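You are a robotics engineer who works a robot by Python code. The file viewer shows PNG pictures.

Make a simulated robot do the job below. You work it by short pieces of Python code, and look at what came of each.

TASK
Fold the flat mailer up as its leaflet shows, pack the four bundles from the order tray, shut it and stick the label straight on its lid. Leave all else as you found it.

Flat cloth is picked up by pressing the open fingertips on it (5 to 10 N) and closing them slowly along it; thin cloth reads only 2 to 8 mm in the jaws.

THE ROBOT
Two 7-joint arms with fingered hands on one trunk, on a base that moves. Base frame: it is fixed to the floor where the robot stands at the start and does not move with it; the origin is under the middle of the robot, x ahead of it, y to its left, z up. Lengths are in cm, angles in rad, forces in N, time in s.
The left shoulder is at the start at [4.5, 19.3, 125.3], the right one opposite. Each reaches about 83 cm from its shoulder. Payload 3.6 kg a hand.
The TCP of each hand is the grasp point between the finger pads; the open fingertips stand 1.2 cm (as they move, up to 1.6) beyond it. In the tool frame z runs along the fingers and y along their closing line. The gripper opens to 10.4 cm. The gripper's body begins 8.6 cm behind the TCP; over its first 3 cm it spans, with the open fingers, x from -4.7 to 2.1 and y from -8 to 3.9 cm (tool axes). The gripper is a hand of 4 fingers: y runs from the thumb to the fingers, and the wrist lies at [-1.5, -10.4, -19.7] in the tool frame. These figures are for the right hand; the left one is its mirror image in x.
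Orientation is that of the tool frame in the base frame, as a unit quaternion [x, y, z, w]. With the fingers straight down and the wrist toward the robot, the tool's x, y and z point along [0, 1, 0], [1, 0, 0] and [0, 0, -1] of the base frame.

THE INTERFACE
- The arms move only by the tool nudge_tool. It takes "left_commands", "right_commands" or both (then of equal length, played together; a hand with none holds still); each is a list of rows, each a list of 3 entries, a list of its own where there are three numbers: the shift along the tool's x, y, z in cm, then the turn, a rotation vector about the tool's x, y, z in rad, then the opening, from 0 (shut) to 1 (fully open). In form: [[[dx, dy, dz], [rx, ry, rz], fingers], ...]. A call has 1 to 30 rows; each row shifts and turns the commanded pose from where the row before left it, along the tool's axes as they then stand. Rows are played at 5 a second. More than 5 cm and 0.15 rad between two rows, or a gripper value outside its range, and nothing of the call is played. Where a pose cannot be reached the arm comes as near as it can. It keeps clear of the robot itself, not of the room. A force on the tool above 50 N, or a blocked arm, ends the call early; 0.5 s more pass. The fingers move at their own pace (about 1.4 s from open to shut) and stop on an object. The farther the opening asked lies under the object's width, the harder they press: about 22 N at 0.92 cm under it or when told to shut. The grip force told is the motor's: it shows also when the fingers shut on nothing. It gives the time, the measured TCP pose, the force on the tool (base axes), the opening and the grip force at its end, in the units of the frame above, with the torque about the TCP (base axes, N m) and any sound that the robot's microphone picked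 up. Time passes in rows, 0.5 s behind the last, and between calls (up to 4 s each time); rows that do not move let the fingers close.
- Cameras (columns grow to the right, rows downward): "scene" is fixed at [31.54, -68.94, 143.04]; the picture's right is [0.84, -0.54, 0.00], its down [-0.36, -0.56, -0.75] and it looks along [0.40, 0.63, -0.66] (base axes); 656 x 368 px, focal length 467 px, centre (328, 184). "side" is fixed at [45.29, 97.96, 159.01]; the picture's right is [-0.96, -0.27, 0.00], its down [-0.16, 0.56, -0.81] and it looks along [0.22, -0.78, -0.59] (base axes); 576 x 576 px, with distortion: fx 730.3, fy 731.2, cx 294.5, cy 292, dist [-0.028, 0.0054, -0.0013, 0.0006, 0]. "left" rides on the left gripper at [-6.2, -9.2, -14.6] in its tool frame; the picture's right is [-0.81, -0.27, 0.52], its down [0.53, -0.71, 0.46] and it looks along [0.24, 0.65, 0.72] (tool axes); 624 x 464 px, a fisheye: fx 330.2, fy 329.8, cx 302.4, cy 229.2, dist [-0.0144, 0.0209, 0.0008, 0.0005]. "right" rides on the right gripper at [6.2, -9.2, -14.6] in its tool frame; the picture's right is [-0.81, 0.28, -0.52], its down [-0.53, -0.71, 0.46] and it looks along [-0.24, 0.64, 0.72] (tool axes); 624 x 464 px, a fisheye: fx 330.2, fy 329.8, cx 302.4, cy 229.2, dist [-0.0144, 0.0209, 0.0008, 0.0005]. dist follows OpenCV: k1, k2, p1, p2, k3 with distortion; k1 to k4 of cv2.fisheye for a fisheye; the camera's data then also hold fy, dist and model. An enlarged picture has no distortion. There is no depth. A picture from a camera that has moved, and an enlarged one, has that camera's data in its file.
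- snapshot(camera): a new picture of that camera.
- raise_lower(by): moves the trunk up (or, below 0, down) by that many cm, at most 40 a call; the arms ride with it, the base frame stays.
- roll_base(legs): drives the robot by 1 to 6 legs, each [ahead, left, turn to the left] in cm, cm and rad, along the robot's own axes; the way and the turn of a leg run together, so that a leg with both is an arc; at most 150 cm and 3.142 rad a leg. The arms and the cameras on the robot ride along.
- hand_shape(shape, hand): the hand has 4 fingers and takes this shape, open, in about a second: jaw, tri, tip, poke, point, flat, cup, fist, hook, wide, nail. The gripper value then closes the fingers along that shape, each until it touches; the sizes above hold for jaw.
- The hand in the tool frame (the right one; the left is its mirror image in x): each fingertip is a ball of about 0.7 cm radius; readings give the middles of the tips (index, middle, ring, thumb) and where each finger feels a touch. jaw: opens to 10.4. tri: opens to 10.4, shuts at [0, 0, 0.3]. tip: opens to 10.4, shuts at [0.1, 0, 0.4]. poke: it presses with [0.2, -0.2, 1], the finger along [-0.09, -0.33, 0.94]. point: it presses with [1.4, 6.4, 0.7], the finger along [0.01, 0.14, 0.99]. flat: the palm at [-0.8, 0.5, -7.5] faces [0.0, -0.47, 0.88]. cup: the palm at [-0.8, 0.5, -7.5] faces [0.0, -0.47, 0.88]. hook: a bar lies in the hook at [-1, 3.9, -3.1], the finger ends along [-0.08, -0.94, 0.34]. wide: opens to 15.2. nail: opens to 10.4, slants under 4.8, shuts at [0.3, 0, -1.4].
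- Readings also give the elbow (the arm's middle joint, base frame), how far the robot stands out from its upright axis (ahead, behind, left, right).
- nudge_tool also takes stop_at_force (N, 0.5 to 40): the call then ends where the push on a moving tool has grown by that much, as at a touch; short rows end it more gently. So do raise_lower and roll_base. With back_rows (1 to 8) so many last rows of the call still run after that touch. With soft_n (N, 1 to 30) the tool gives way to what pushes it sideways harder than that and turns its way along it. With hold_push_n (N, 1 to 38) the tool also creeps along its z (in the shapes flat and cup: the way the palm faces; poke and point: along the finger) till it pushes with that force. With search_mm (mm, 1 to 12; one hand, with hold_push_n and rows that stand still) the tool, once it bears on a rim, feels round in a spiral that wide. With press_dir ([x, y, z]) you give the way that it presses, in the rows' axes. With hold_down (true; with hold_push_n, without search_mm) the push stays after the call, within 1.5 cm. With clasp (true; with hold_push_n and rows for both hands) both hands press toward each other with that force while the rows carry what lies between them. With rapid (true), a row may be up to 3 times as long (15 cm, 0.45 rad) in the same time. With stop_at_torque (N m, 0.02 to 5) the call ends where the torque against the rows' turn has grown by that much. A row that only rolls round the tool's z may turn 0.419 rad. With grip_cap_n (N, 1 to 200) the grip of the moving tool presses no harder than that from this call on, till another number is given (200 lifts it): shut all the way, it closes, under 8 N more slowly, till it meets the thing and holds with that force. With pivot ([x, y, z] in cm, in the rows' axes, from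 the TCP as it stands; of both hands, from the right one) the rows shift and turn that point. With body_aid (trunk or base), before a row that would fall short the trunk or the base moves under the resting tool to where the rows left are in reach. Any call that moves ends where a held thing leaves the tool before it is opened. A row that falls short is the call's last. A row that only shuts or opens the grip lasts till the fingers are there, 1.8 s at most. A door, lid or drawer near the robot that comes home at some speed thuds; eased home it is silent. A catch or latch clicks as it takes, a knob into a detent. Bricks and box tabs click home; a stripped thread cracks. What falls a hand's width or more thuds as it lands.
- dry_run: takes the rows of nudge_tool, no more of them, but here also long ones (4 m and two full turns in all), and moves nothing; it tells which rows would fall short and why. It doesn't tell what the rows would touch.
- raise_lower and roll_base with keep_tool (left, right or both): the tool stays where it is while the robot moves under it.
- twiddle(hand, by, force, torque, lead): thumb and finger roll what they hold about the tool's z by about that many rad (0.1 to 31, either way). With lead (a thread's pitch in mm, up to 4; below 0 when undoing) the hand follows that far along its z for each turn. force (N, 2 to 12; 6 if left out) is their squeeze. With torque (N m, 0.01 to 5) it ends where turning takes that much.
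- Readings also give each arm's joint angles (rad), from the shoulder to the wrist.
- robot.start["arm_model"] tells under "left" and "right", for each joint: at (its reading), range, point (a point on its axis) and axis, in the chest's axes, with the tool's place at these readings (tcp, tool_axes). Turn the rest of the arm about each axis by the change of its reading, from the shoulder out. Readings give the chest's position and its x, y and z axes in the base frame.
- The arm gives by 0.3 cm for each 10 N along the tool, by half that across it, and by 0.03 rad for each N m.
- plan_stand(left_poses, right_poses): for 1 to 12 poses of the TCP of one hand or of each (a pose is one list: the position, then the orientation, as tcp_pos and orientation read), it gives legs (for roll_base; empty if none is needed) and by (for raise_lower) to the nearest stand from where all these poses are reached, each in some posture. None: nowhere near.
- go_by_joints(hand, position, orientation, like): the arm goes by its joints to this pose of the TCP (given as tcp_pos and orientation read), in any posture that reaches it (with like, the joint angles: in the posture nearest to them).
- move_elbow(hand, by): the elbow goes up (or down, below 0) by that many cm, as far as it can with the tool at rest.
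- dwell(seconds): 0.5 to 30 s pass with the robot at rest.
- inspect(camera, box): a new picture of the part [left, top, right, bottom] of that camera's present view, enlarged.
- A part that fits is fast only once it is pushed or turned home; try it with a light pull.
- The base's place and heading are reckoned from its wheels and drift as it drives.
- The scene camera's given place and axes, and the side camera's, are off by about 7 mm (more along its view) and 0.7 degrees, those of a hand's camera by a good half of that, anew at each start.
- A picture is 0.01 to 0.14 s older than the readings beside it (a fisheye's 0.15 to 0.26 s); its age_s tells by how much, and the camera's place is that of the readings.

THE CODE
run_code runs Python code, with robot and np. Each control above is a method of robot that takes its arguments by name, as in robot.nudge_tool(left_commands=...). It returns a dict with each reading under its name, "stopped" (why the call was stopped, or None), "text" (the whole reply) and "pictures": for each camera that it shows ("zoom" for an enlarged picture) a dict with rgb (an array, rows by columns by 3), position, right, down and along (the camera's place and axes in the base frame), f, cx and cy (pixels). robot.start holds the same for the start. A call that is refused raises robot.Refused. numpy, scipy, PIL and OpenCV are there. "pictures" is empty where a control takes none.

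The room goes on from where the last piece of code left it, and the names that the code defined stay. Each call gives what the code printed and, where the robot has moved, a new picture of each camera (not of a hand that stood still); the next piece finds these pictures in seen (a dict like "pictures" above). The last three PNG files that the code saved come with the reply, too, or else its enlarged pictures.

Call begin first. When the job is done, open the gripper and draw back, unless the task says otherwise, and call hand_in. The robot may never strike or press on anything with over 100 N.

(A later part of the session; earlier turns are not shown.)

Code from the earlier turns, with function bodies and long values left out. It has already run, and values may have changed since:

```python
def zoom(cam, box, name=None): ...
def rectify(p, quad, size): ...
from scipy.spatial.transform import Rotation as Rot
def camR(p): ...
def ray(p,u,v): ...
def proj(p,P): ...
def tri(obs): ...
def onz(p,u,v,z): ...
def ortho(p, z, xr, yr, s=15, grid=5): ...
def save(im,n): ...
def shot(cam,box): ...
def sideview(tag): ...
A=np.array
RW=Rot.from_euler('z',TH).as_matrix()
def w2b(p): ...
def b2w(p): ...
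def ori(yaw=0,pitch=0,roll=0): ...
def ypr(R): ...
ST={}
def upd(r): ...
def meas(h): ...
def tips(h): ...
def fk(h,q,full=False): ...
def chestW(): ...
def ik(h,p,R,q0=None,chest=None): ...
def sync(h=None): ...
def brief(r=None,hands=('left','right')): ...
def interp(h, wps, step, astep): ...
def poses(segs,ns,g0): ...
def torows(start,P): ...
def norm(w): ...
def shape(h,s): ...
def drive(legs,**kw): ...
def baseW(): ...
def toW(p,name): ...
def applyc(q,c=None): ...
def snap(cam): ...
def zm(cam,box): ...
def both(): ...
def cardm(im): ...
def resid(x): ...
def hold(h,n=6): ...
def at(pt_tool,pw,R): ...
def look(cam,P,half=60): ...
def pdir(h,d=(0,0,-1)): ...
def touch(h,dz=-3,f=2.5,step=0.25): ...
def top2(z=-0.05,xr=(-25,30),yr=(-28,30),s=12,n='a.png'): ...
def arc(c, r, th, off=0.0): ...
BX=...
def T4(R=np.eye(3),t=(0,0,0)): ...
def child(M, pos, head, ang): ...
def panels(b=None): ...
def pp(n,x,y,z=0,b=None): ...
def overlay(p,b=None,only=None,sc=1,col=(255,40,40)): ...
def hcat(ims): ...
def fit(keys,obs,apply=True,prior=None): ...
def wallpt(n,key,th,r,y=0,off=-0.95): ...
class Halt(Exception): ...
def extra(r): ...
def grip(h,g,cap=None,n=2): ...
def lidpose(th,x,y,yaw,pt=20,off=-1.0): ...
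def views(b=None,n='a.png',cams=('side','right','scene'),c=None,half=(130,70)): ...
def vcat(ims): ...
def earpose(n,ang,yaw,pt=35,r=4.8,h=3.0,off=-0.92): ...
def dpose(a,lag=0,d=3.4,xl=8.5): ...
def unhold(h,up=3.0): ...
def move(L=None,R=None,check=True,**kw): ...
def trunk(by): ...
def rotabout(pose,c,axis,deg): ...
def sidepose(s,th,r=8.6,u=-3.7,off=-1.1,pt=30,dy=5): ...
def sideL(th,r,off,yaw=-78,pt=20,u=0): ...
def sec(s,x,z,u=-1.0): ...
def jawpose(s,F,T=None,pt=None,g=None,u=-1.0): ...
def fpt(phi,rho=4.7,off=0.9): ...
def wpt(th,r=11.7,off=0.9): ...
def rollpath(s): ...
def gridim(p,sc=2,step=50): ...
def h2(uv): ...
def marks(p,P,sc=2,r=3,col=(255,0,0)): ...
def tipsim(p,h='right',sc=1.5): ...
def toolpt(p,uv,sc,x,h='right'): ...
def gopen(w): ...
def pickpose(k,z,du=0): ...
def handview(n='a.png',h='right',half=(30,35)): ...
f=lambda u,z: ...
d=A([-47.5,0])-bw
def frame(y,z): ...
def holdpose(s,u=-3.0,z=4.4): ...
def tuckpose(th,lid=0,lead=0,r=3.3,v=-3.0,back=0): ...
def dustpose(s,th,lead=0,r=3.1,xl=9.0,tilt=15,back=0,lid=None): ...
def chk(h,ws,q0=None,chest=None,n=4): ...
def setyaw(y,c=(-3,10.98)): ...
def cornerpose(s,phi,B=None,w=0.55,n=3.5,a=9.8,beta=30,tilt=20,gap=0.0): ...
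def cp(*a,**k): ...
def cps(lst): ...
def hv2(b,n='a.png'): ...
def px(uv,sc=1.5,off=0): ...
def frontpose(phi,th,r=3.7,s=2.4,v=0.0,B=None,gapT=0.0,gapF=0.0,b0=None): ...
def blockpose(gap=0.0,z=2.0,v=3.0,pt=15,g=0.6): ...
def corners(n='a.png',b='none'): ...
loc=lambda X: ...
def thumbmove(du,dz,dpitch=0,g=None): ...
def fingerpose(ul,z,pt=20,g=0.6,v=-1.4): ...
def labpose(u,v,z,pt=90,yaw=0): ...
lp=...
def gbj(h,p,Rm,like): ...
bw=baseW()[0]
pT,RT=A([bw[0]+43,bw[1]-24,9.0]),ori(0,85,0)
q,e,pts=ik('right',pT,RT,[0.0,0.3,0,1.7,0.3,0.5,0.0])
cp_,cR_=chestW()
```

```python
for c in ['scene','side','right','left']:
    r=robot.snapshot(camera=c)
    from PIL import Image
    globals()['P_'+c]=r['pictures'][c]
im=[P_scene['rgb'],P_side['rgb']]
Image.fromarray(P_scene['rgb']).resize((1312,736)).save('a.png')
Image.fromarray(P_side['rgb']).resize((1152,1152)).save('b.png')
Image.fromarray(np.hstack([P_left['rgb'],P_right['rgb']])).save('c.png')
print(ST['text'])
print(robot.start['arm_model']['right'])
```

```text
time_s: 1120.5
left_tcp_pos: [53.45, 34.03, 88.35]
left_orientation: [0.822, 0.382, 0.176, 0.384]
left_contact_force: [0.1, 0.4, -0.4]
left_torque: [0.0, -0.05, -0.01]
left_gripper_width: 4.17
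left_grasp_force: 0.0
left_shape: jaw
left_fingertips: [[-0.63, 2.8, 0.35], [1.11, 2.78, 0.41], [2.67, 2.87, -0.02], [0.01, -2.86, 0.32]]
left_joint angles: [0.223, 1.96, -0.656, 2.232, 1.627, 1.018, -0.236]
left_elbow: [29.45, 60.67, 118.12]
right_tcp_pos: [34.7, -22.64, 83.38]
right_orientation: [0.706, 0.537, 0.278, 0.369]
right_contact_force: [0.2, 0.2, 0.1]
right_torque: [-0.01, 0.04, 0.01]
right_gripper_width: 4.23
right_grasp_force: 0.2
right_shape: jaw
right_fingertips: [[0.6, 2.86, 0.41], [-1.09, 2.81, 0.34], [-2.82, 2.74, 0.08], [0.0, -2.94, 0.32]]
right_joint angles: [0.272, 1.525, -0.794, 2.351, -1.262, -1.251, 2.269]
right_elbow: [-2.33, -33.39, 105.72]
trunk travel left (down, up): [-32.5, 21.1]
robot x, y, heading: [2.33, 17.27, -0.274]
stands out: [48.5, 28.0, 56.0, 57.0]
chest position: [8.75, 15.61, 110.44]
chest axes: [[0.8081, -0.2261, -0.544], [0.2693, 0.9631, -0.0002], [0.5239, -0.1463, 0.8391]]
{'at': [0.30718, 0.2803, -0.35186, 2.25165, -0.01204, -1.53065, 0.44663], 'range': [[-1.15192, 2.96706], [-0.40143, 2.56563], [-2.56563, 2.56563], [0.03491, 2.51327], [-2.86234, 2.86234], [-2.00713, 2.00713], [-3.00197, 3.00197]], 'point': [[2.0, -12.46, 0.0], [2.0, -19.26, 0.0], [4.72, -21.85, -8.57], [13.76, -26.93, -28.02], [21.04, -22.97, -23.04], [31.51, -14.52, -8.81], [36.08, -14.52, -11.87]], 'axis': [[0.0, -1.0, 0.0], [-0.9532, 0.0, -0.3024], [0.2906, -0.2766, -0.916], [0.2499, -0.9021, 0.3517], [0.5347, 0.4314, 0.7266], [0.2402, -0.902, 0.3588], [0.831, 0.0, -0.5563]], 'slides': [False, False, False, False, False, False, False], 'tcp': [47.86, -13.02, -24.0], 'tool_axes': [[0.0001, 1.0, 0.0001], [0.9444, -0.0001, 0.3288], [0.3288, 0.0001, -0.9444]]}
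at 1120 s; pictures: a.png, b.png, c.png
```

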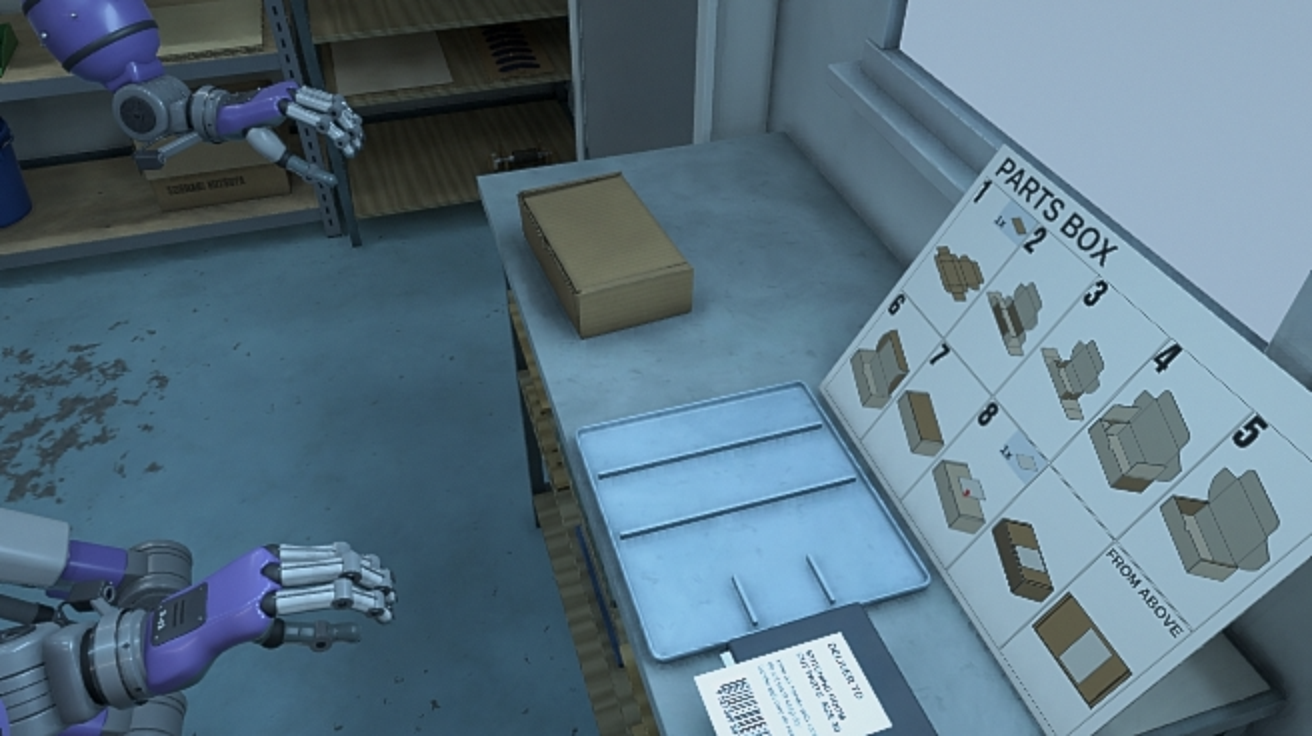

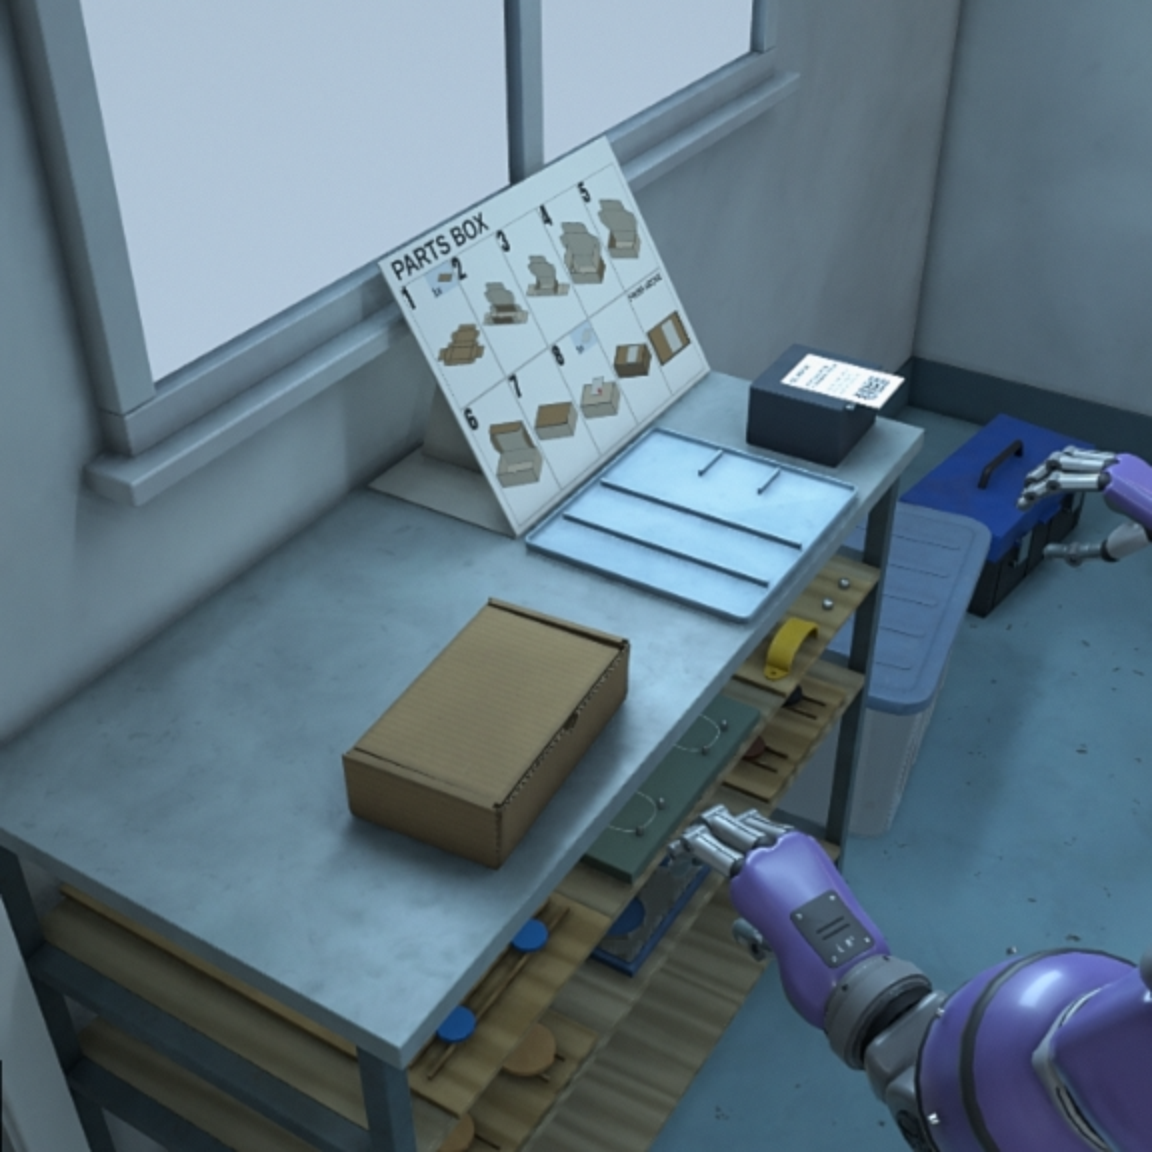

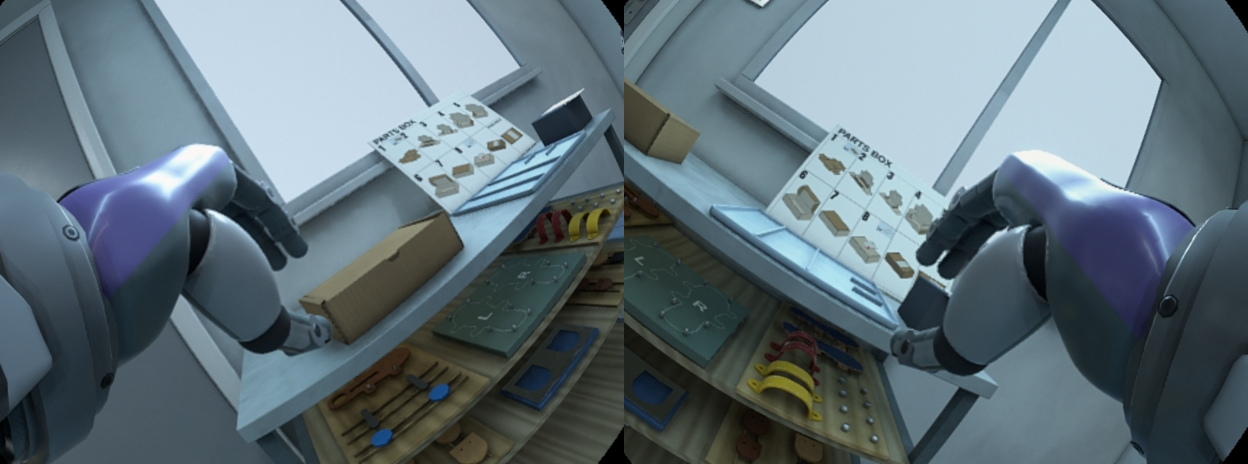

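```python
print(chestW(), baseW())
p,R=meas('right')[:2]
qd=np.array([0.2,0.3,0.0,2.0,0.0,-0.5,0.2])
for pt in [15,25,35,45,55,70,90]:
    for P in [(-36,-45.7,7),(-30,-42,7),(-30,-42,-5)]:
        r=ik('right',np.array(P,float),ori(0,pt,0),qd)
        print(pt,P,r if not isinstance(r,tuple) else [np.round(x,2) for x in r])
```

```text
(array([-71.04, -15.65,  34.14]), array([[ 0.84,  0.01,  0.54],
       [-0.01,  1.  , -0.  ],
       [-0.54, -0.  ,  0.84]])) (array([-77.67, -15.74]), -0.007500000000000007)
15 (-36, -45.7, 7) [array([ 0.21,  0.7 ,  0.37,  2.49,  0.59, -1.25,  0.37]), np.float64(0.6), array([[-69.43, -28.12,  33.05],
       [-69.48, -34.92,  33.06],
       [-72.08, -40.91,  26.35],
       [-75.38, -55.69,  10.34],
       [-66.31, -54.32,  13.4 ],
       [-50.71, -47.65,  23.17],
       [-46.39, -47.61,  19.77]])]
15 (-30, -42, 7) [array([ 0.55,  0.56,  0.09,  2.39,  0.41, -1.41,  0.34]), np.float64(0.0), array([[-69.43, -28.12,  33.05],
       [-69.48, -34.92,  33.06],
       [-69.72, -39.9 ,  25.14],
       [-67.4 , -51.77,   6.71],
       [-58.89, -49.97,  10.92],
       [-45.19, -43.5 ,  23.34],
       [-40.86, -43.5 ,  19.95]])]
15 (-30, -42, -5) [array([ 0.35,  0.44,  0.03,  2.15,  0.26, -1.  ,  0.25]), np.float64(0.0), array([[-69.43, -28.12,  33.05],
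       [-69.48, -34.92,  33.06],
       [-71.39, -38.93,  24.82],
       [-73.01, -48.37,   4.97],
       [-63.38, -47.56,   5.32],
       [-45.19, -43.5 ,  11.34],
       [-40.86, -43.5 ,   7.95]])]
25 (-36, -45.7, 7) [array([ 0.05,  0.61,  0.4 ,  2.49,  0.5 , -0.94,  0.31]), np.float64(1.07), array([[-69.43, -28.12,  33.05],
       [-69.48, -34.92,  33.06],
       [-73.37, -40.25,  26.42],
       [-79.82, -53.65,  10.16],
       [-70.35, -53.06,  12.01],
       [-53.14, -48.05,  19.91],
       [-48.28, -47.97,  17.33]])]
25 (-30, -42, 7) [array([ 0.38,  0.51,  0.14,  2.43,  0.31, -1.14,  0.32]), np.float64(0.0), array([[-69.43, -28.12,  33.05],
       [-69.48, -34.92,  33.06],
       [-71.05, -39.51,  25.05],
       [-71.87, -50.57,   6.01],
       [-62.91, -49.13,   9.34],
       [-47.8 , -43.5 ,  20.45],
       [-42.94, -43.5 ,  17.87]])]
25 (-30, -42, -5) [array([ 0.24,  0.4 ,  0.05,  2.14,  0.18, -0.72,  0.26]), np.float64(0.0), array([[-69.43, -28.12,  33.05],
       [-69.48, -34.92,  33.06],
       [-72.35, -38.59,  24.94],
       [-76.3 , -47.3 ,   5.08],
       [-66.67, -46.79,   4.38],
       [-47.8 , -43.5 ,   8.45],
       [-42.94, -43.5 ,   5.87]])]
35 (-36, -45.7, 7) [array([-0.08,  0.52,  0.39,  2.49,  0.37, -0.64,  0.31]), np.float64(0.43), array([[-69.43, -28.12,  33.05],
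       [-69.48, -34.92,  33.06],
       [-74.46, -39.54,  26.62],
       [-83.65, -51.29,  10.4 ],
       [-74.  , -51.21,  10.99],
       [-55.68, -47.52,  16.84],
       [-50.44, -47.49,  15.16]])]
35 (-30, -42, 7) [array([ 0.24,  0.45,  0.16,  2.42,  0.22, -0.85,  0.3 ]), np.float64(0.0), array([[-69.43, -28.12,  33.05],
       [-69.48, -34.92,  33.06],
       [-72.24, -38.94,  25.07],
       [-75.92, -48.76,   5.69],
       [-66.54, -47.87,   7.87],
       [-49.87, -43.5 ,  17.16],
       [-44.64, -43.5 ,  15.46]])]
35 (-30, -42, -5) [array([ 0.16,  0.35,  0.07,  2.09,  0.1 , -0.42,  0.26]), np.float64(0.0), array([[-69.43, -28.12,  33.05],
       [-69.48, -34.92,  33.06],
       [-73.06, -38.07,  25.01],
       [-78.74, -45.63,   5.09],
       [-69.24, -45.59,   3.26],
       [-49.87, -43.5 ,   5.16],
       [-44.63, -43.5 ,   3.46]])]
45 (-36, -45.7, 7) [array([-0.15,  0.44,  0.36,  2.45,  0.23, -0.35,  0.33]), np.float64(0.0), array([[-69.43, -28.12,  33.05],
       [-69.48, -34.92,  33.06],
       [-75.14, -38.84,  26.73],
       [-86.06, -48.94,  10.46],
       [-76.42, -49.41,   9.81],
       [-57.33, -47.2 ,  13.55],
       [-51.88, -47.2 ,  12.79]])]
45 (-30, -42, 7) [array([ 0.15,  0.37,  0.17,  2.37,  0.13, -0.53,  0.29]), np.float64(0.0), array([[-69.43, -28.12,  33.05],
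       [-69.48, -34.92,  33.06],
       [-73.13, -38.29,  25.13],
       [-78.98, -46.62,   5.58],
       [-69.36, -46.35,   6.46],
       [-51.33, -43.5 ,  13.55],
       [-45.88, -43.5 ,  12.79]])]
45 (-30, -42, -5) [array([ 0.12,  0.27,  0.09,  2.  ,  0.04, -0.13,  0.25]), np.float64(0.0), array([[-69.43, -28.12,  33.05],
       [-69.48, -34.92,  33.06],
       [-73.45, -37.44,  24.97],
       [-80.09, -43.56,   4.86],
       [-70.9 , -44.1 ,   1.9 ],
       [-51.33, -43.5 ,   1.56],
       [-45.88, -43.5 ,   0.79]])]
55 (-36, -45.7, 7) [array([-0.17,  0.35,  0.33,  2.35,  0.14, -0.06,  0.33]), np.float64(0.0), array([[-69.43, -28.12,  33.05],
       [-69.48, -34.92,  33.06],
       [-75.43, -38.1 ,  26.57],
       [-87.08, -46.4 ,   9.81],
       [-77.65, -47.56,   8.04],
       [-58.14, -47.2 ,   9.75],
       [-52.65, -47.2 ,   9.94]])]
55 (-30, -42, 7) [array([ 0.09,  0.29,  0.17,  2.29,  0.07, -0.22,  0.27]), np.float64(0.0), array([[-69.43, -28.12,  33.05],
       [-69.48, -34.92,  33.06],
       [-73.64, -37.57,  25.11],
       [-80.75, -44.25,   5.34],
       [-71.09, -44.65,   4.95],
       [-52.14, -43.5 ,   9.75],
       [-46.65, -43.5 ,   9.94]])]
55 (-30, -42, -5) [array([0.12, 0.21, 0.1 , 1.88, 0.03, 0.17, 0.21]), np.float64(0.0), array([[-69.43, -28.12,  33.05],
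       [-69.48, -34.92,  33.06],
       [-73.5 , -36.89,  24.84],
       [-80.26, -41.8 ,   4.44],
       [-71.54, -42.8 ,   0.39],
       [-52.14, -43.5 ,  -2.25],
       [-46.65, -43.5 ,  -2.06]])]
70 (-36, -45.7, 7) [array([-0.11,  0.25,  0.29,  2.16,  0.09,  0.36,  0.29]), np.float64(0.0), array([[-69.43, -28.12,  33.05],
       [-69.48, -34.92,  33.06],
       [-75.26, -37.17,  26.05],
       [-86.48, -43.25,   8.08],
       [-77.56, -45.22,   4.91],
       [-58.1 , -47.2 ,   3.93],
       [-52.84, -47.2 ,   5.53]])]
70 (-30, -42, 7) [array([0.1 , 0.2 , 0.17, 2.1 , 0.04, 0.23, 0.21]), np.float64(0.0), array([[-69.43, -28.12,  33.05],
       [-69.48, -34.92,  33.06],
       [-73.7 , -36.72,  24.9 ],
       [-80.97, -41.39,   4.62],
       [-71.61, -42.56,   2.49],
       [-52.1 , -43.5 ,   3.93],
       [-46.84, -43.5 ,   5.53]])]
70 (-30, -42, -5) [array([0.19, 0.17, 0.1 , 1.63, 0.04, 0.62, 0.16]), np.float64(0.0), array([[-69.43, -28.12,  33.05],
       [-69.48, -34.92,  33.06],
       [-72.97, -36.47,  24.52],
       [-78.44, -40.36,   3.52],
       [-70.64, -41.71,  -2.03],
       [-52.1 , -43.5 ,  -8.07],
       [-46.84, -43.5 ,  -6.47]])]
90 (-36, -45.7, 7) [array([0.04, 0.19, 0.24, 1.85, 0.1 , 0.88, 0.23]), np.float64(0.0), array([[-69.43, -28.12,  33.05],
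       [-69.48, -34.92,  33.06],
       [-74.18, -36.65,  25.16],
       [-82.67, -41.38,   5.37],
       [-74.54, -43.73,   0.69],
       [-55.72, -47.2 ,  -3.45],
       [-51.33, -47.2 ,  -0.14]])]
90 (-30, -42, 7) [array([0.22, 0.15, 0.14, 1.78, 0.06, 0.79, 0.15]), np.float64(0.0), array([[-69.43, -28.12,  33.05],
       [-69.48, -34.92,  33.06],
       [-72.74, -36.28,  24.39],
       [-77.66, -39.86,   3.21],
       [-69.01, -41.37,  -0.85],
       [-49.72, -43.5 ,  -3.45],
       [-45.33, -43.5 ,  -0.14]])]
90 (-30, -42, -5) [array([0.39, 0.14, 0.07, 1.18, 0.06, 1.21, 0.13]), np.float64(0.0), array([[-69.43, -28.12,  33.05],
       [-69.48, -34.92,  33.06],
       [-71.19, -36.25,  23.95],
       [-72.34, -39.58,   2.2 ],
       [-66.17, -41.04,  -5.1 ],
       [-49.72, -43.5 , -15.45],
       [-45.33, -43.5 , -12.14]])]
at 1120 s; pictures: none, as the robot has not moved
```

```python
move(R=(np.array([-24,-42,12.]),ori(0,25,0)))
brief(); print(ST['right_joint angles'], b2w(np.array(ST['right_elbow'])))
r=robot.move_elbow(hand='right',by=-25); upd(r); sync()
print(r['text'][:200])
brief(); print(ST['right_joint angles'], b2w(np.array(ST['right_elbow'])))
```

```text
R [-23.92 -42.15  12.16] ypr [-0. 25.  0.] F [0.1 0.2 0.5] w 4.23 gf 0.0 dcmd [-0.08  0.15 -0.16] 
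L [-32.77  13.87  12.02] ypr [-25.  50.  -0.] F [0.6 1.  0.4] w 4.17 gf 0.0 dcmd [0.   0.02 0.03] 
R [-23.92 -42.15  12.16] ypr [-0. 25.  0.] F [0.1 0.2 0.5] w 4.23 gf 0.0 dcmd [-0.08  0.15 -0.16] 
[1.007, 1.223, -0.578, 2.295, 0.358, -1.038, 1.082] [-62.56 -63.63  23.  ]
time_s: 1124.0
left_tcp_pos: [53.32, 33.99, 88.31]
left_orientation: [0.822, 0.382, 0.176, 0.384]
left_contact_force: [-0.1, 0.3, -0.1]
left_torque: [0.0, 0.02, 0.01]
left_gripper_width: 4.17
left_gra
L [-32.88  13.82  12.01] ypr [-25.  50.  -0.] F [-0.2  0.3 -0.1] w 4.17 gf 0.1 dcmd [0. 0. 0.] 
R [-23.99 -42.08  11.91] ypr [-0. 25.  0.] F [ 0.1 -0.1 -1. ] w 4.23 gf 0.0 dcmd [0. 0. 0.] 
[0.771, 0.192, 0.227, 2.295, 0.305, -1.44, -0.038] [-60.91 -41.43   3.69]
at 1124 s; pictures: scene, right, side
```

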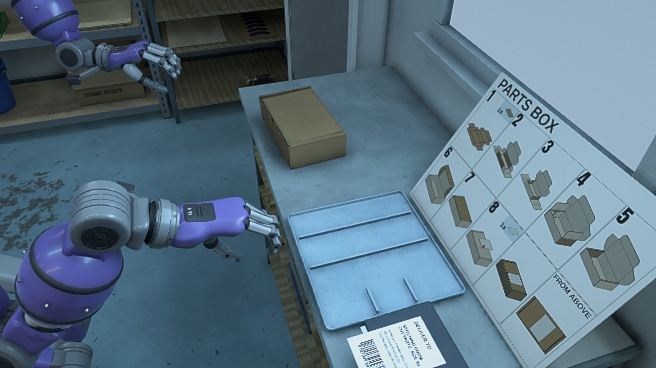

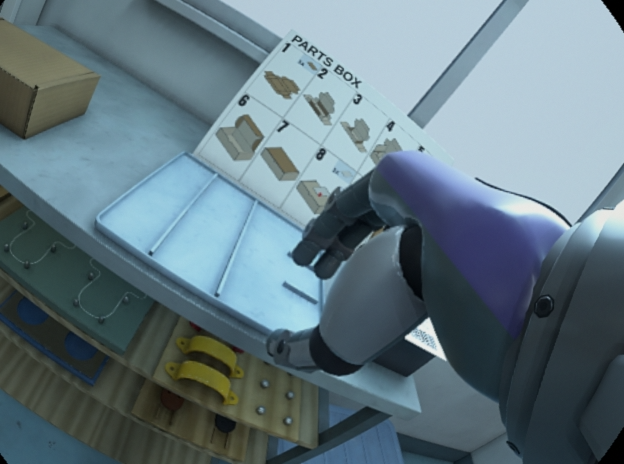

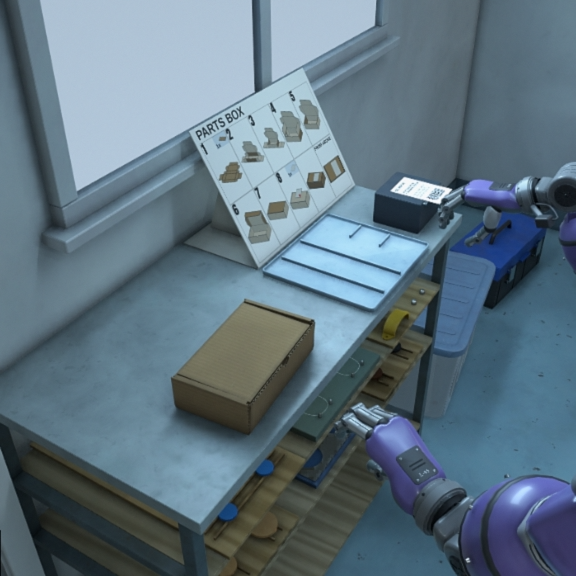

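```python
for pt,P in [(50,(-26,-40,11)),(70,(-26,-40,10)),(90,(-26,-40,9))]:
    move(R=(np.array(P,float),ori(0,pt,0)))
    print(ST['right_joint angles'], b2w(np.array(ST['right_elbow'])))
```

```text
R [-26.14 -40.    11.13] ypr [-0. 50. -0.] F [ 0.4  0.7 -0.5] w 4.23 gf 0.0 dcmd [ 0.14 -0.   -0.13] 
[0.339, 0.215, 0.147, 2.354, 0.192, -0.606, 0.077] [-73.94 -42.     2.98]
R [-26.02 -39.93  10.2 ] ypr [ 1. 70. -1.] F [ 0.2 -0.5 -0.1] w 4.23 gf 0.1 dcmd [ 0.02 -0.07 -0.2 ] 
[0.241, 0.19, 0.108, 2.131, 0.178, 0.058, 0.037] [-76.94 -40.92   3.28]
R [-25.91 -40.1    8.85] ypr [-154.   90.  154.] F [0.1 0.7 0.4] w 4.23 gf 0.0 dcmd [-0.09  0.1   0.15] 
[0.328, 0.162, 0.056, 1.765, 0.145, 0.7, 0.038] [-74.32 -40.24   2.53]
at 1128 s; pictures: scene, right, side
```

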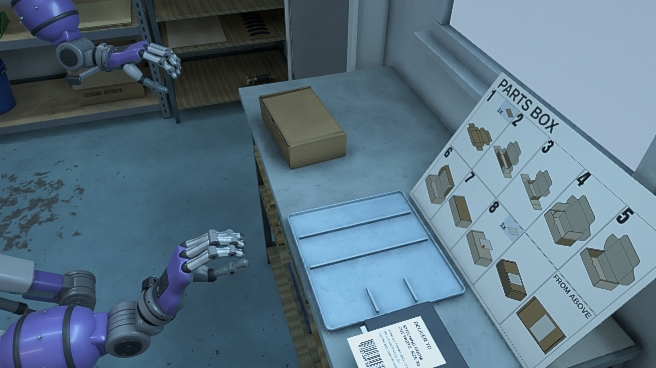

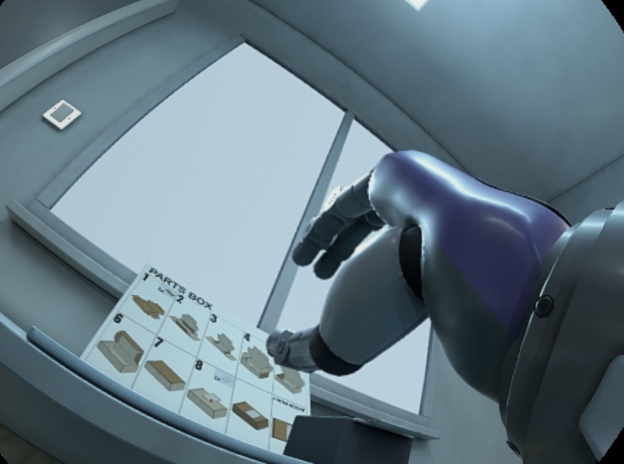

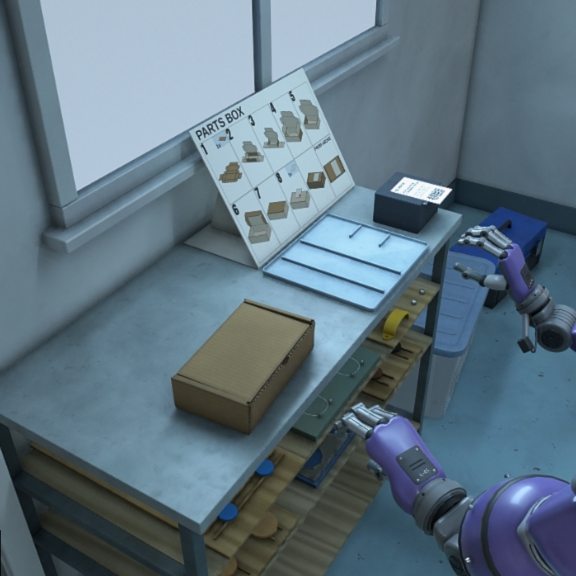

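```python
drive([[0,-21,0]])
brief(); print(baseW())
move(R=(np.array([-23,-61.5,8.]),ori(0,90,0),0.5))
print(ST['right_joint angles'])
```

```text
[-2.93, -3.32, -0.271] None
L [-32.95  -7.54  12.  ] ypr [-24.  50.  -0.] F [0.1 0.4 0.1] w 4.17 gf 0.0 dcmd [0. 0. 0.] 
R [-25.85 -61.28   8.75] ypr [-141.   90.  141.] F [0.1 0.7 0.6] w 4.23 gf 0.0 dcmd [0. 0. 0.] 
(array([-77.32, -36.99]), -0.004500000000000004)
R [-23.13 -61.64   7.99] ypr [-127.   90.  127.] F [-0.  -0.2 -0.5] w 5.03 gf 0.1 dcmd [0.13 0.14 0.01] 
[0.419, 0.168, 0.042, 1.658, 0.141, 0.714, 0.044]
at 1133 s; pictures: scene, right, left, side
```

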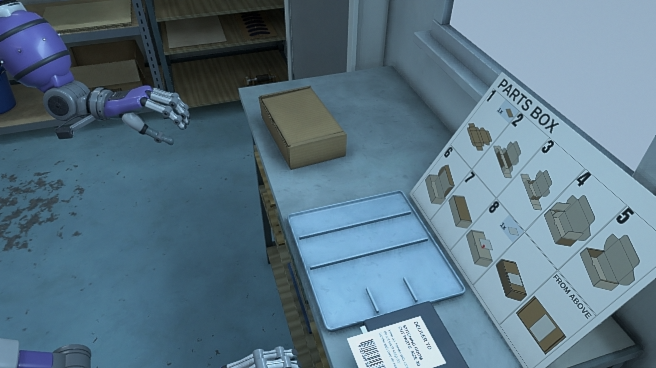

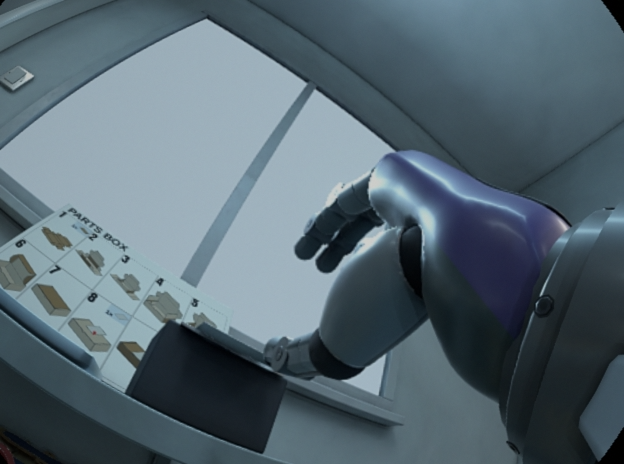

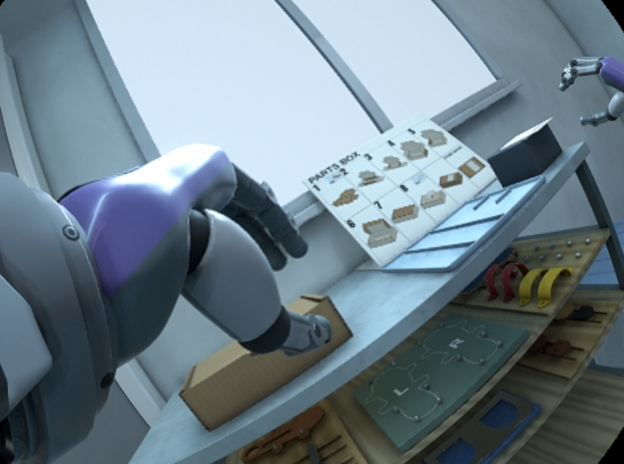

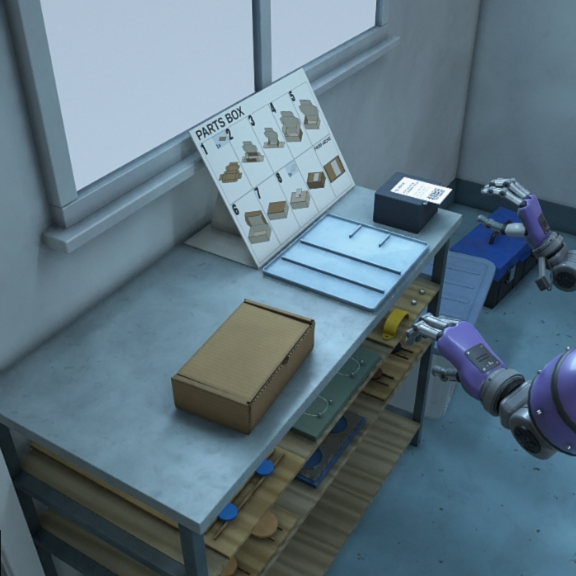

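```python
LC=np.array([[-14.0,-58.55,7.25],[-14.0,-66.1,7.25],[-2.6,-66.1,7.25],[-2.6,-58.55,7.25]])
pr=zm('right',[110,270,330,460])
ps=zm('side',[365,160,465,240])
pl=zm('left',[480,100,600,190])
pc=zm('scene',[330,290,470,368])
import cv2
def drawL(p,C=LC):
    im=p['rgb'].copy()
    for c in C:
        x,y=proj(p,c)[:2]
        cv2.circle(im,(int(round(x)),int(round(y))),4,(255,0,0),1)
    return im
print(pr['rgb'].shape,ps['rgb'].shape,pl['rgb'].shape,pc['rgb'].shape)
Image.fromarray(drawL(pr)).save('a.png')
Image.fromarray(drawL(ps)).save('b.png')
Image.fromarray(drawL(pl)).save('c.png')
```

```text
(624, 624, 3) (576, 576, 3) (624, 624, 3) (368, 656, 3)
Traceback (most recent call last):
  File "code173", line 15, in <module>
    Image.fromarray(drawL(pr)).save('a.png')
                    ~~~~~^^^^
  File "code173", line 11, in drawL
    x,y=proj(p,c)[:2]
    ^^^
ValueError: not enough values to unpack (expected 2, got 1)
at 1133 s; pictures: 1392_zoom.png, 1393_zoom.png, 1394_zoom.png
```

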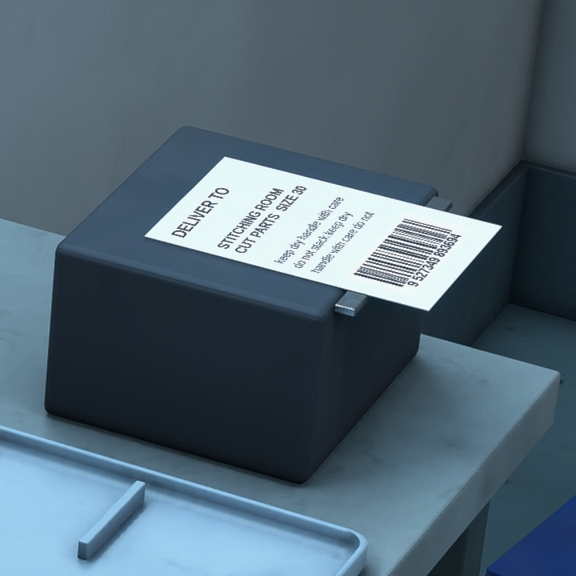

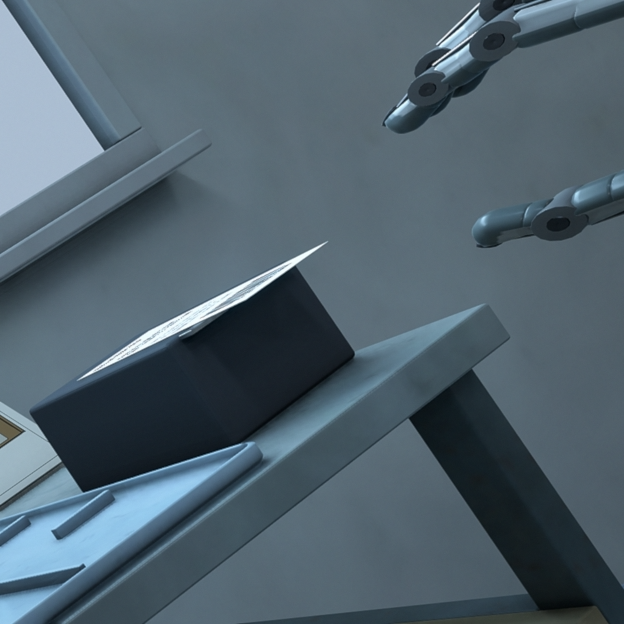

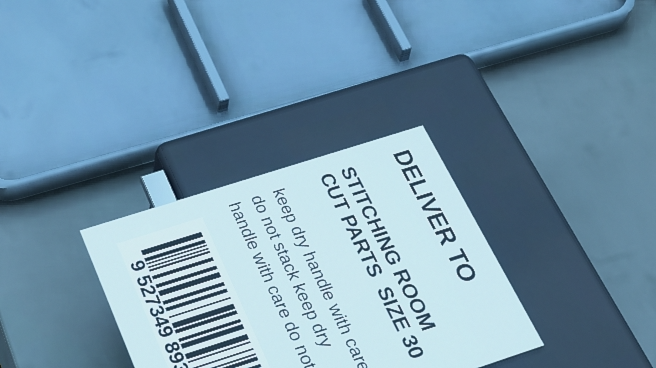

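```python
def drawL(p,C=LC,col=(255,0,0)):
    im=p['rgb'].copy()
    uv=np.array(proj(p,np.array(C))).reshape(-1,2)
    for x,y in uv:
        cv2.circle(im,(int(round(x)),int(round(y))),4,col,1)
    return im,np.round(uv,1)
for p,n in [(pr,'a'),(ps,'b'),(pl,'c')]:
    im,uv=drawL(p); print(uv.tolist())
    Image.fromarray(im).resize((im.shape[1]*2,im.shape[0]*2),Image.LANCZOS).save(n+'.png')
print(drawL(pc)[1])
```

```text
[[333.0, 128.5], [513.5, 222.4], [402.5, 255.8], [262.4, 188.5]]
[[426.8, 310.5], [502.0, 226.8], [225.1, 155.7], [143.0, 234.5]]
[[233.7, 305.9], [317.4, 246.9], [141.6, 335.1], [69.5, 385.1]]
[[ 79.2 228.4]
 [172.1 466.5]
 [541.7 345.9]
 [423.3 126.6]]
at 1133 s; pictures: a.png, b.png, c.png
```

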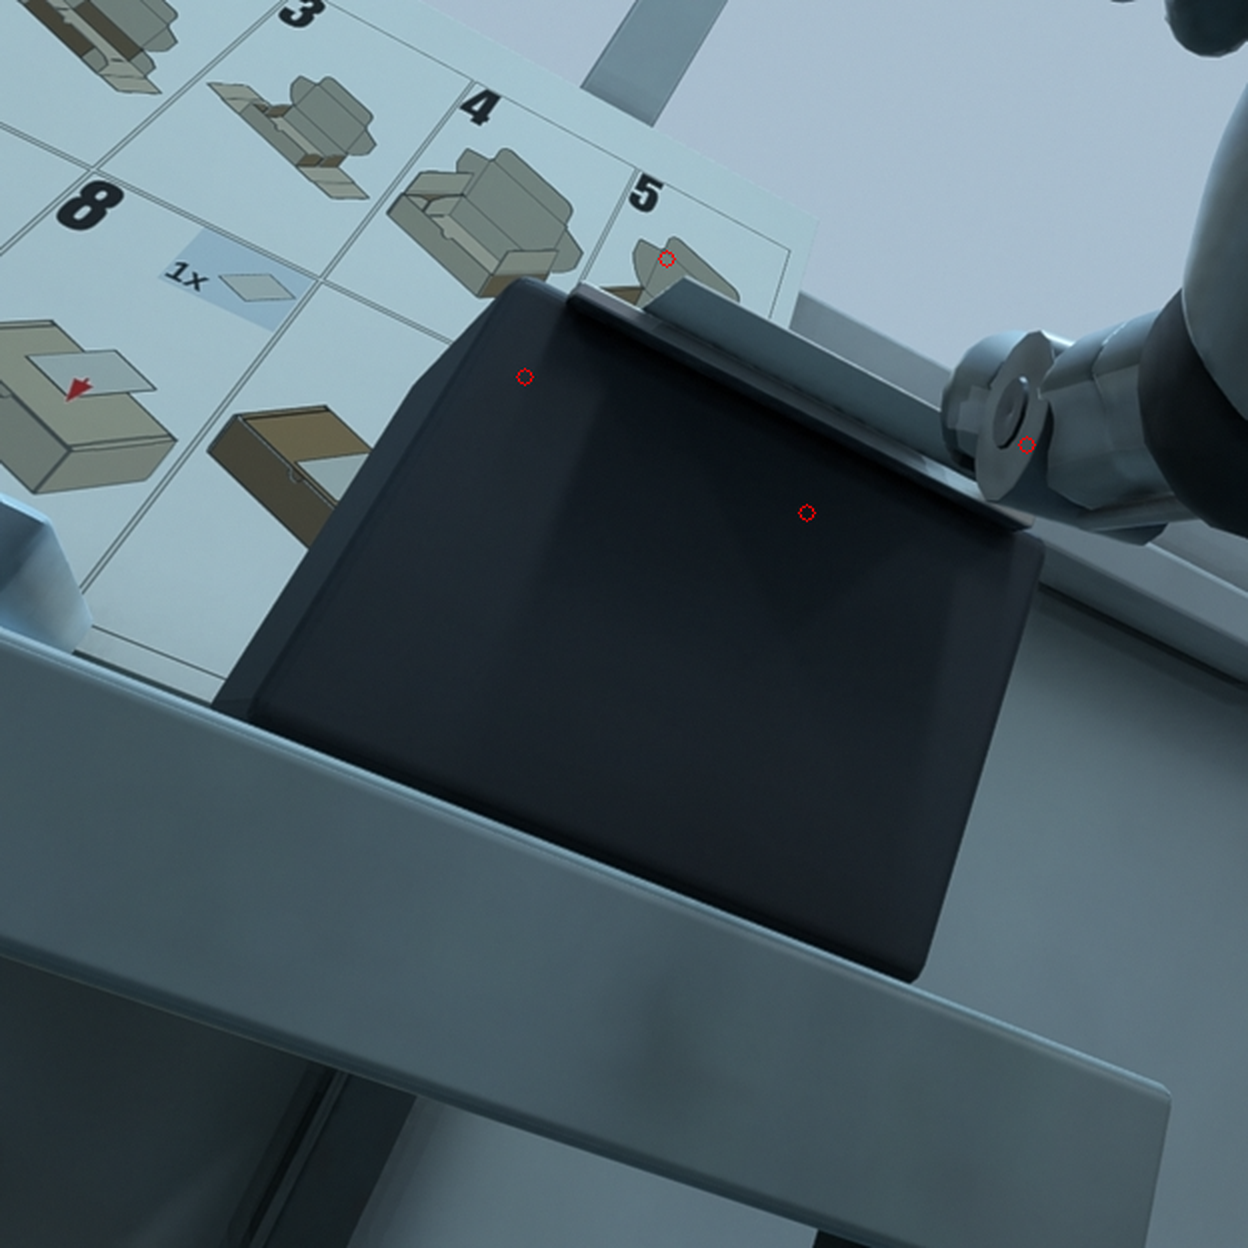

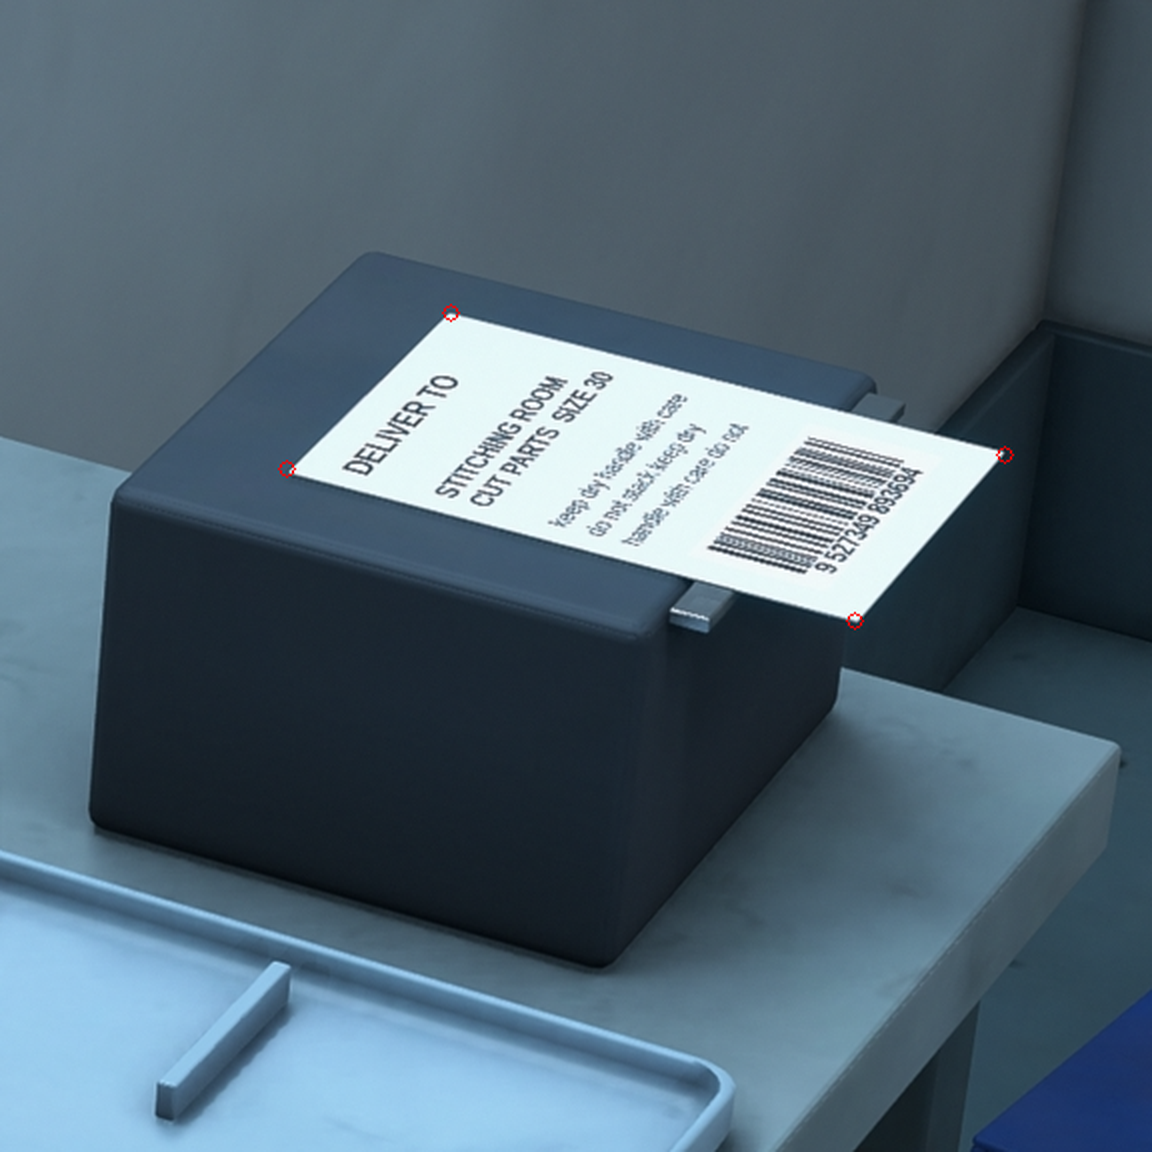

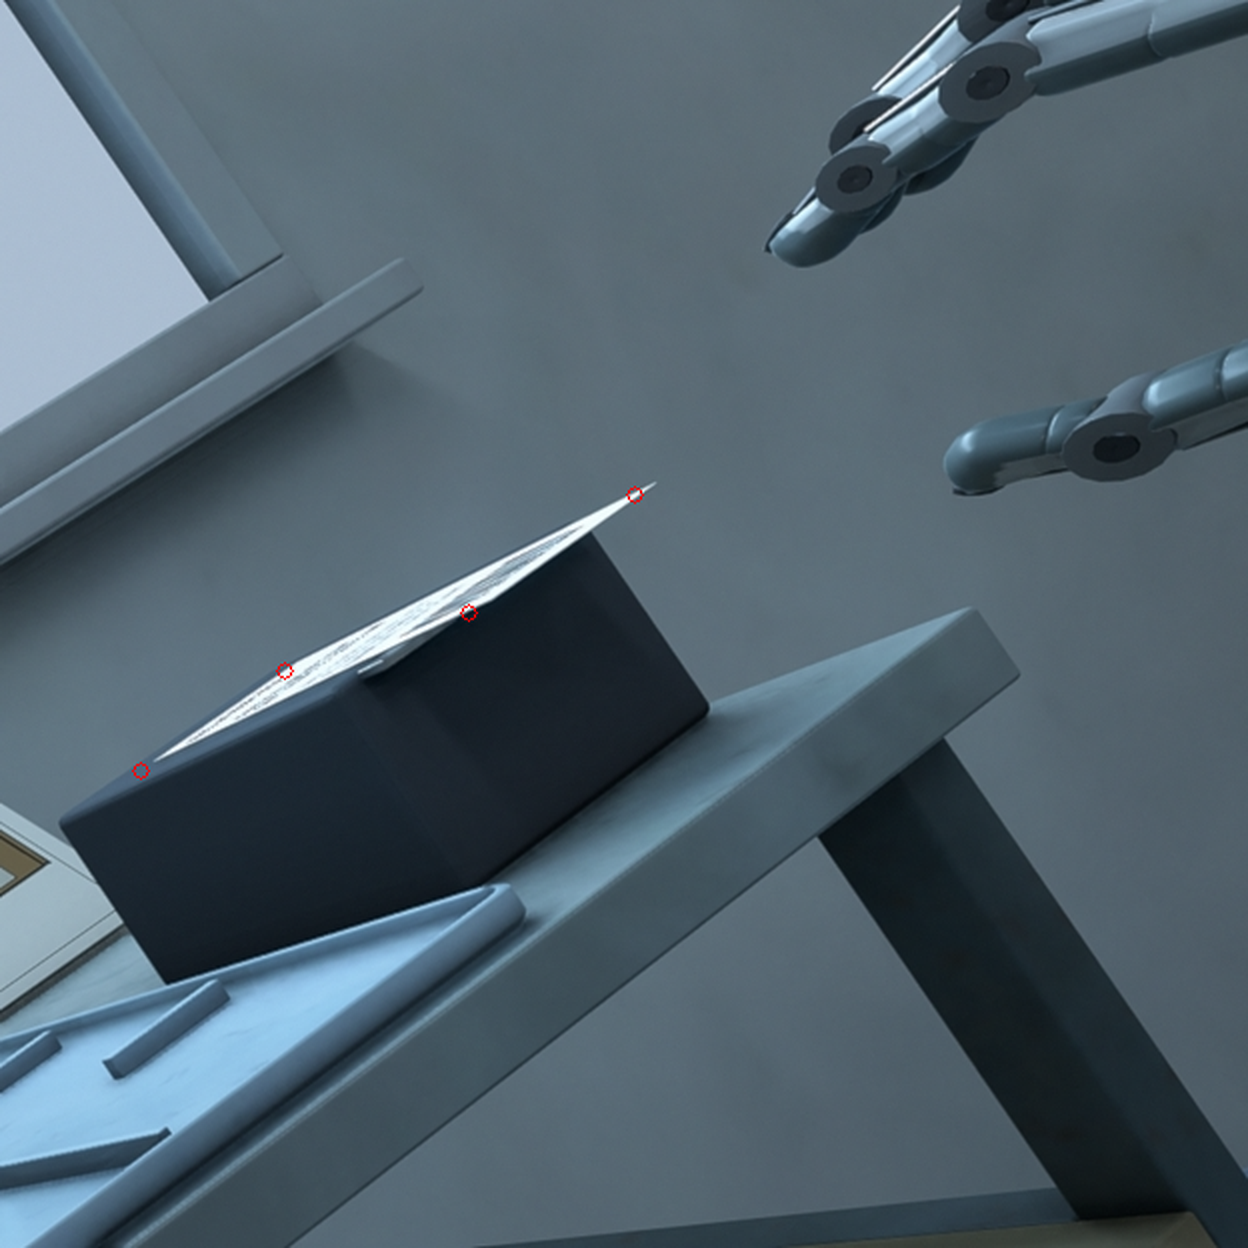

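```python
print(tri([(pr,343.5,139),(pl,244.5,300.5)]))
for z in [7.0,7.1,7.25]:
    print(z,onz(pr,343.5,139,z), onz(pr,460,199.5,z))
print(pr['position'],pl['position'])
print(tips('right'))
# where do the fixed cams see the fingertips?
t=np.array(tips('right'))
p2=look('side',t.mean(0),40)
im,uv=drawL(p2,t); Image.fromarray(im).resize((1152,1152),Image.LANCZOS).save('a.png'); print(uv)
im,uv=drawL(pl,t); Image.fromarray(im).resize((1152,1152),Image.LANCZOS).save('b.png'); print(uv)
```

```text
(array([-14.21, -59.04,   7.11]), array([0.09, 0.09]))
7.0 [-14.29 -58.99   7.  ] [-14.28 -63.7    7.  ]
7.1 [-14.   -59.04   7.1 ] [-13.98 -63.81   7.1 ]
7.25 [-13.55 -59.11   7.25] [-13.54 -63.97   7.25]
[-37.84 -55.27  -0.93] [-51.75  -5.83  14.2 ]
[[-22.73 -61.16  11.3 ]
 [-22.74 -62.75  11.25]
 [-23.19 -64.39  11.27]
 [-22.81 -61.62   4.62]]
[[276.8 253.7]
 [295.2 233. ]
 [328.8 213.1]
 [249.4 450.2]]
[[407.9 119.6]
 [429.3 106.5]
 [461.4  85.1]
 [497.3 230.7]]
at 1133 s; pictures: a.png, b.png
```

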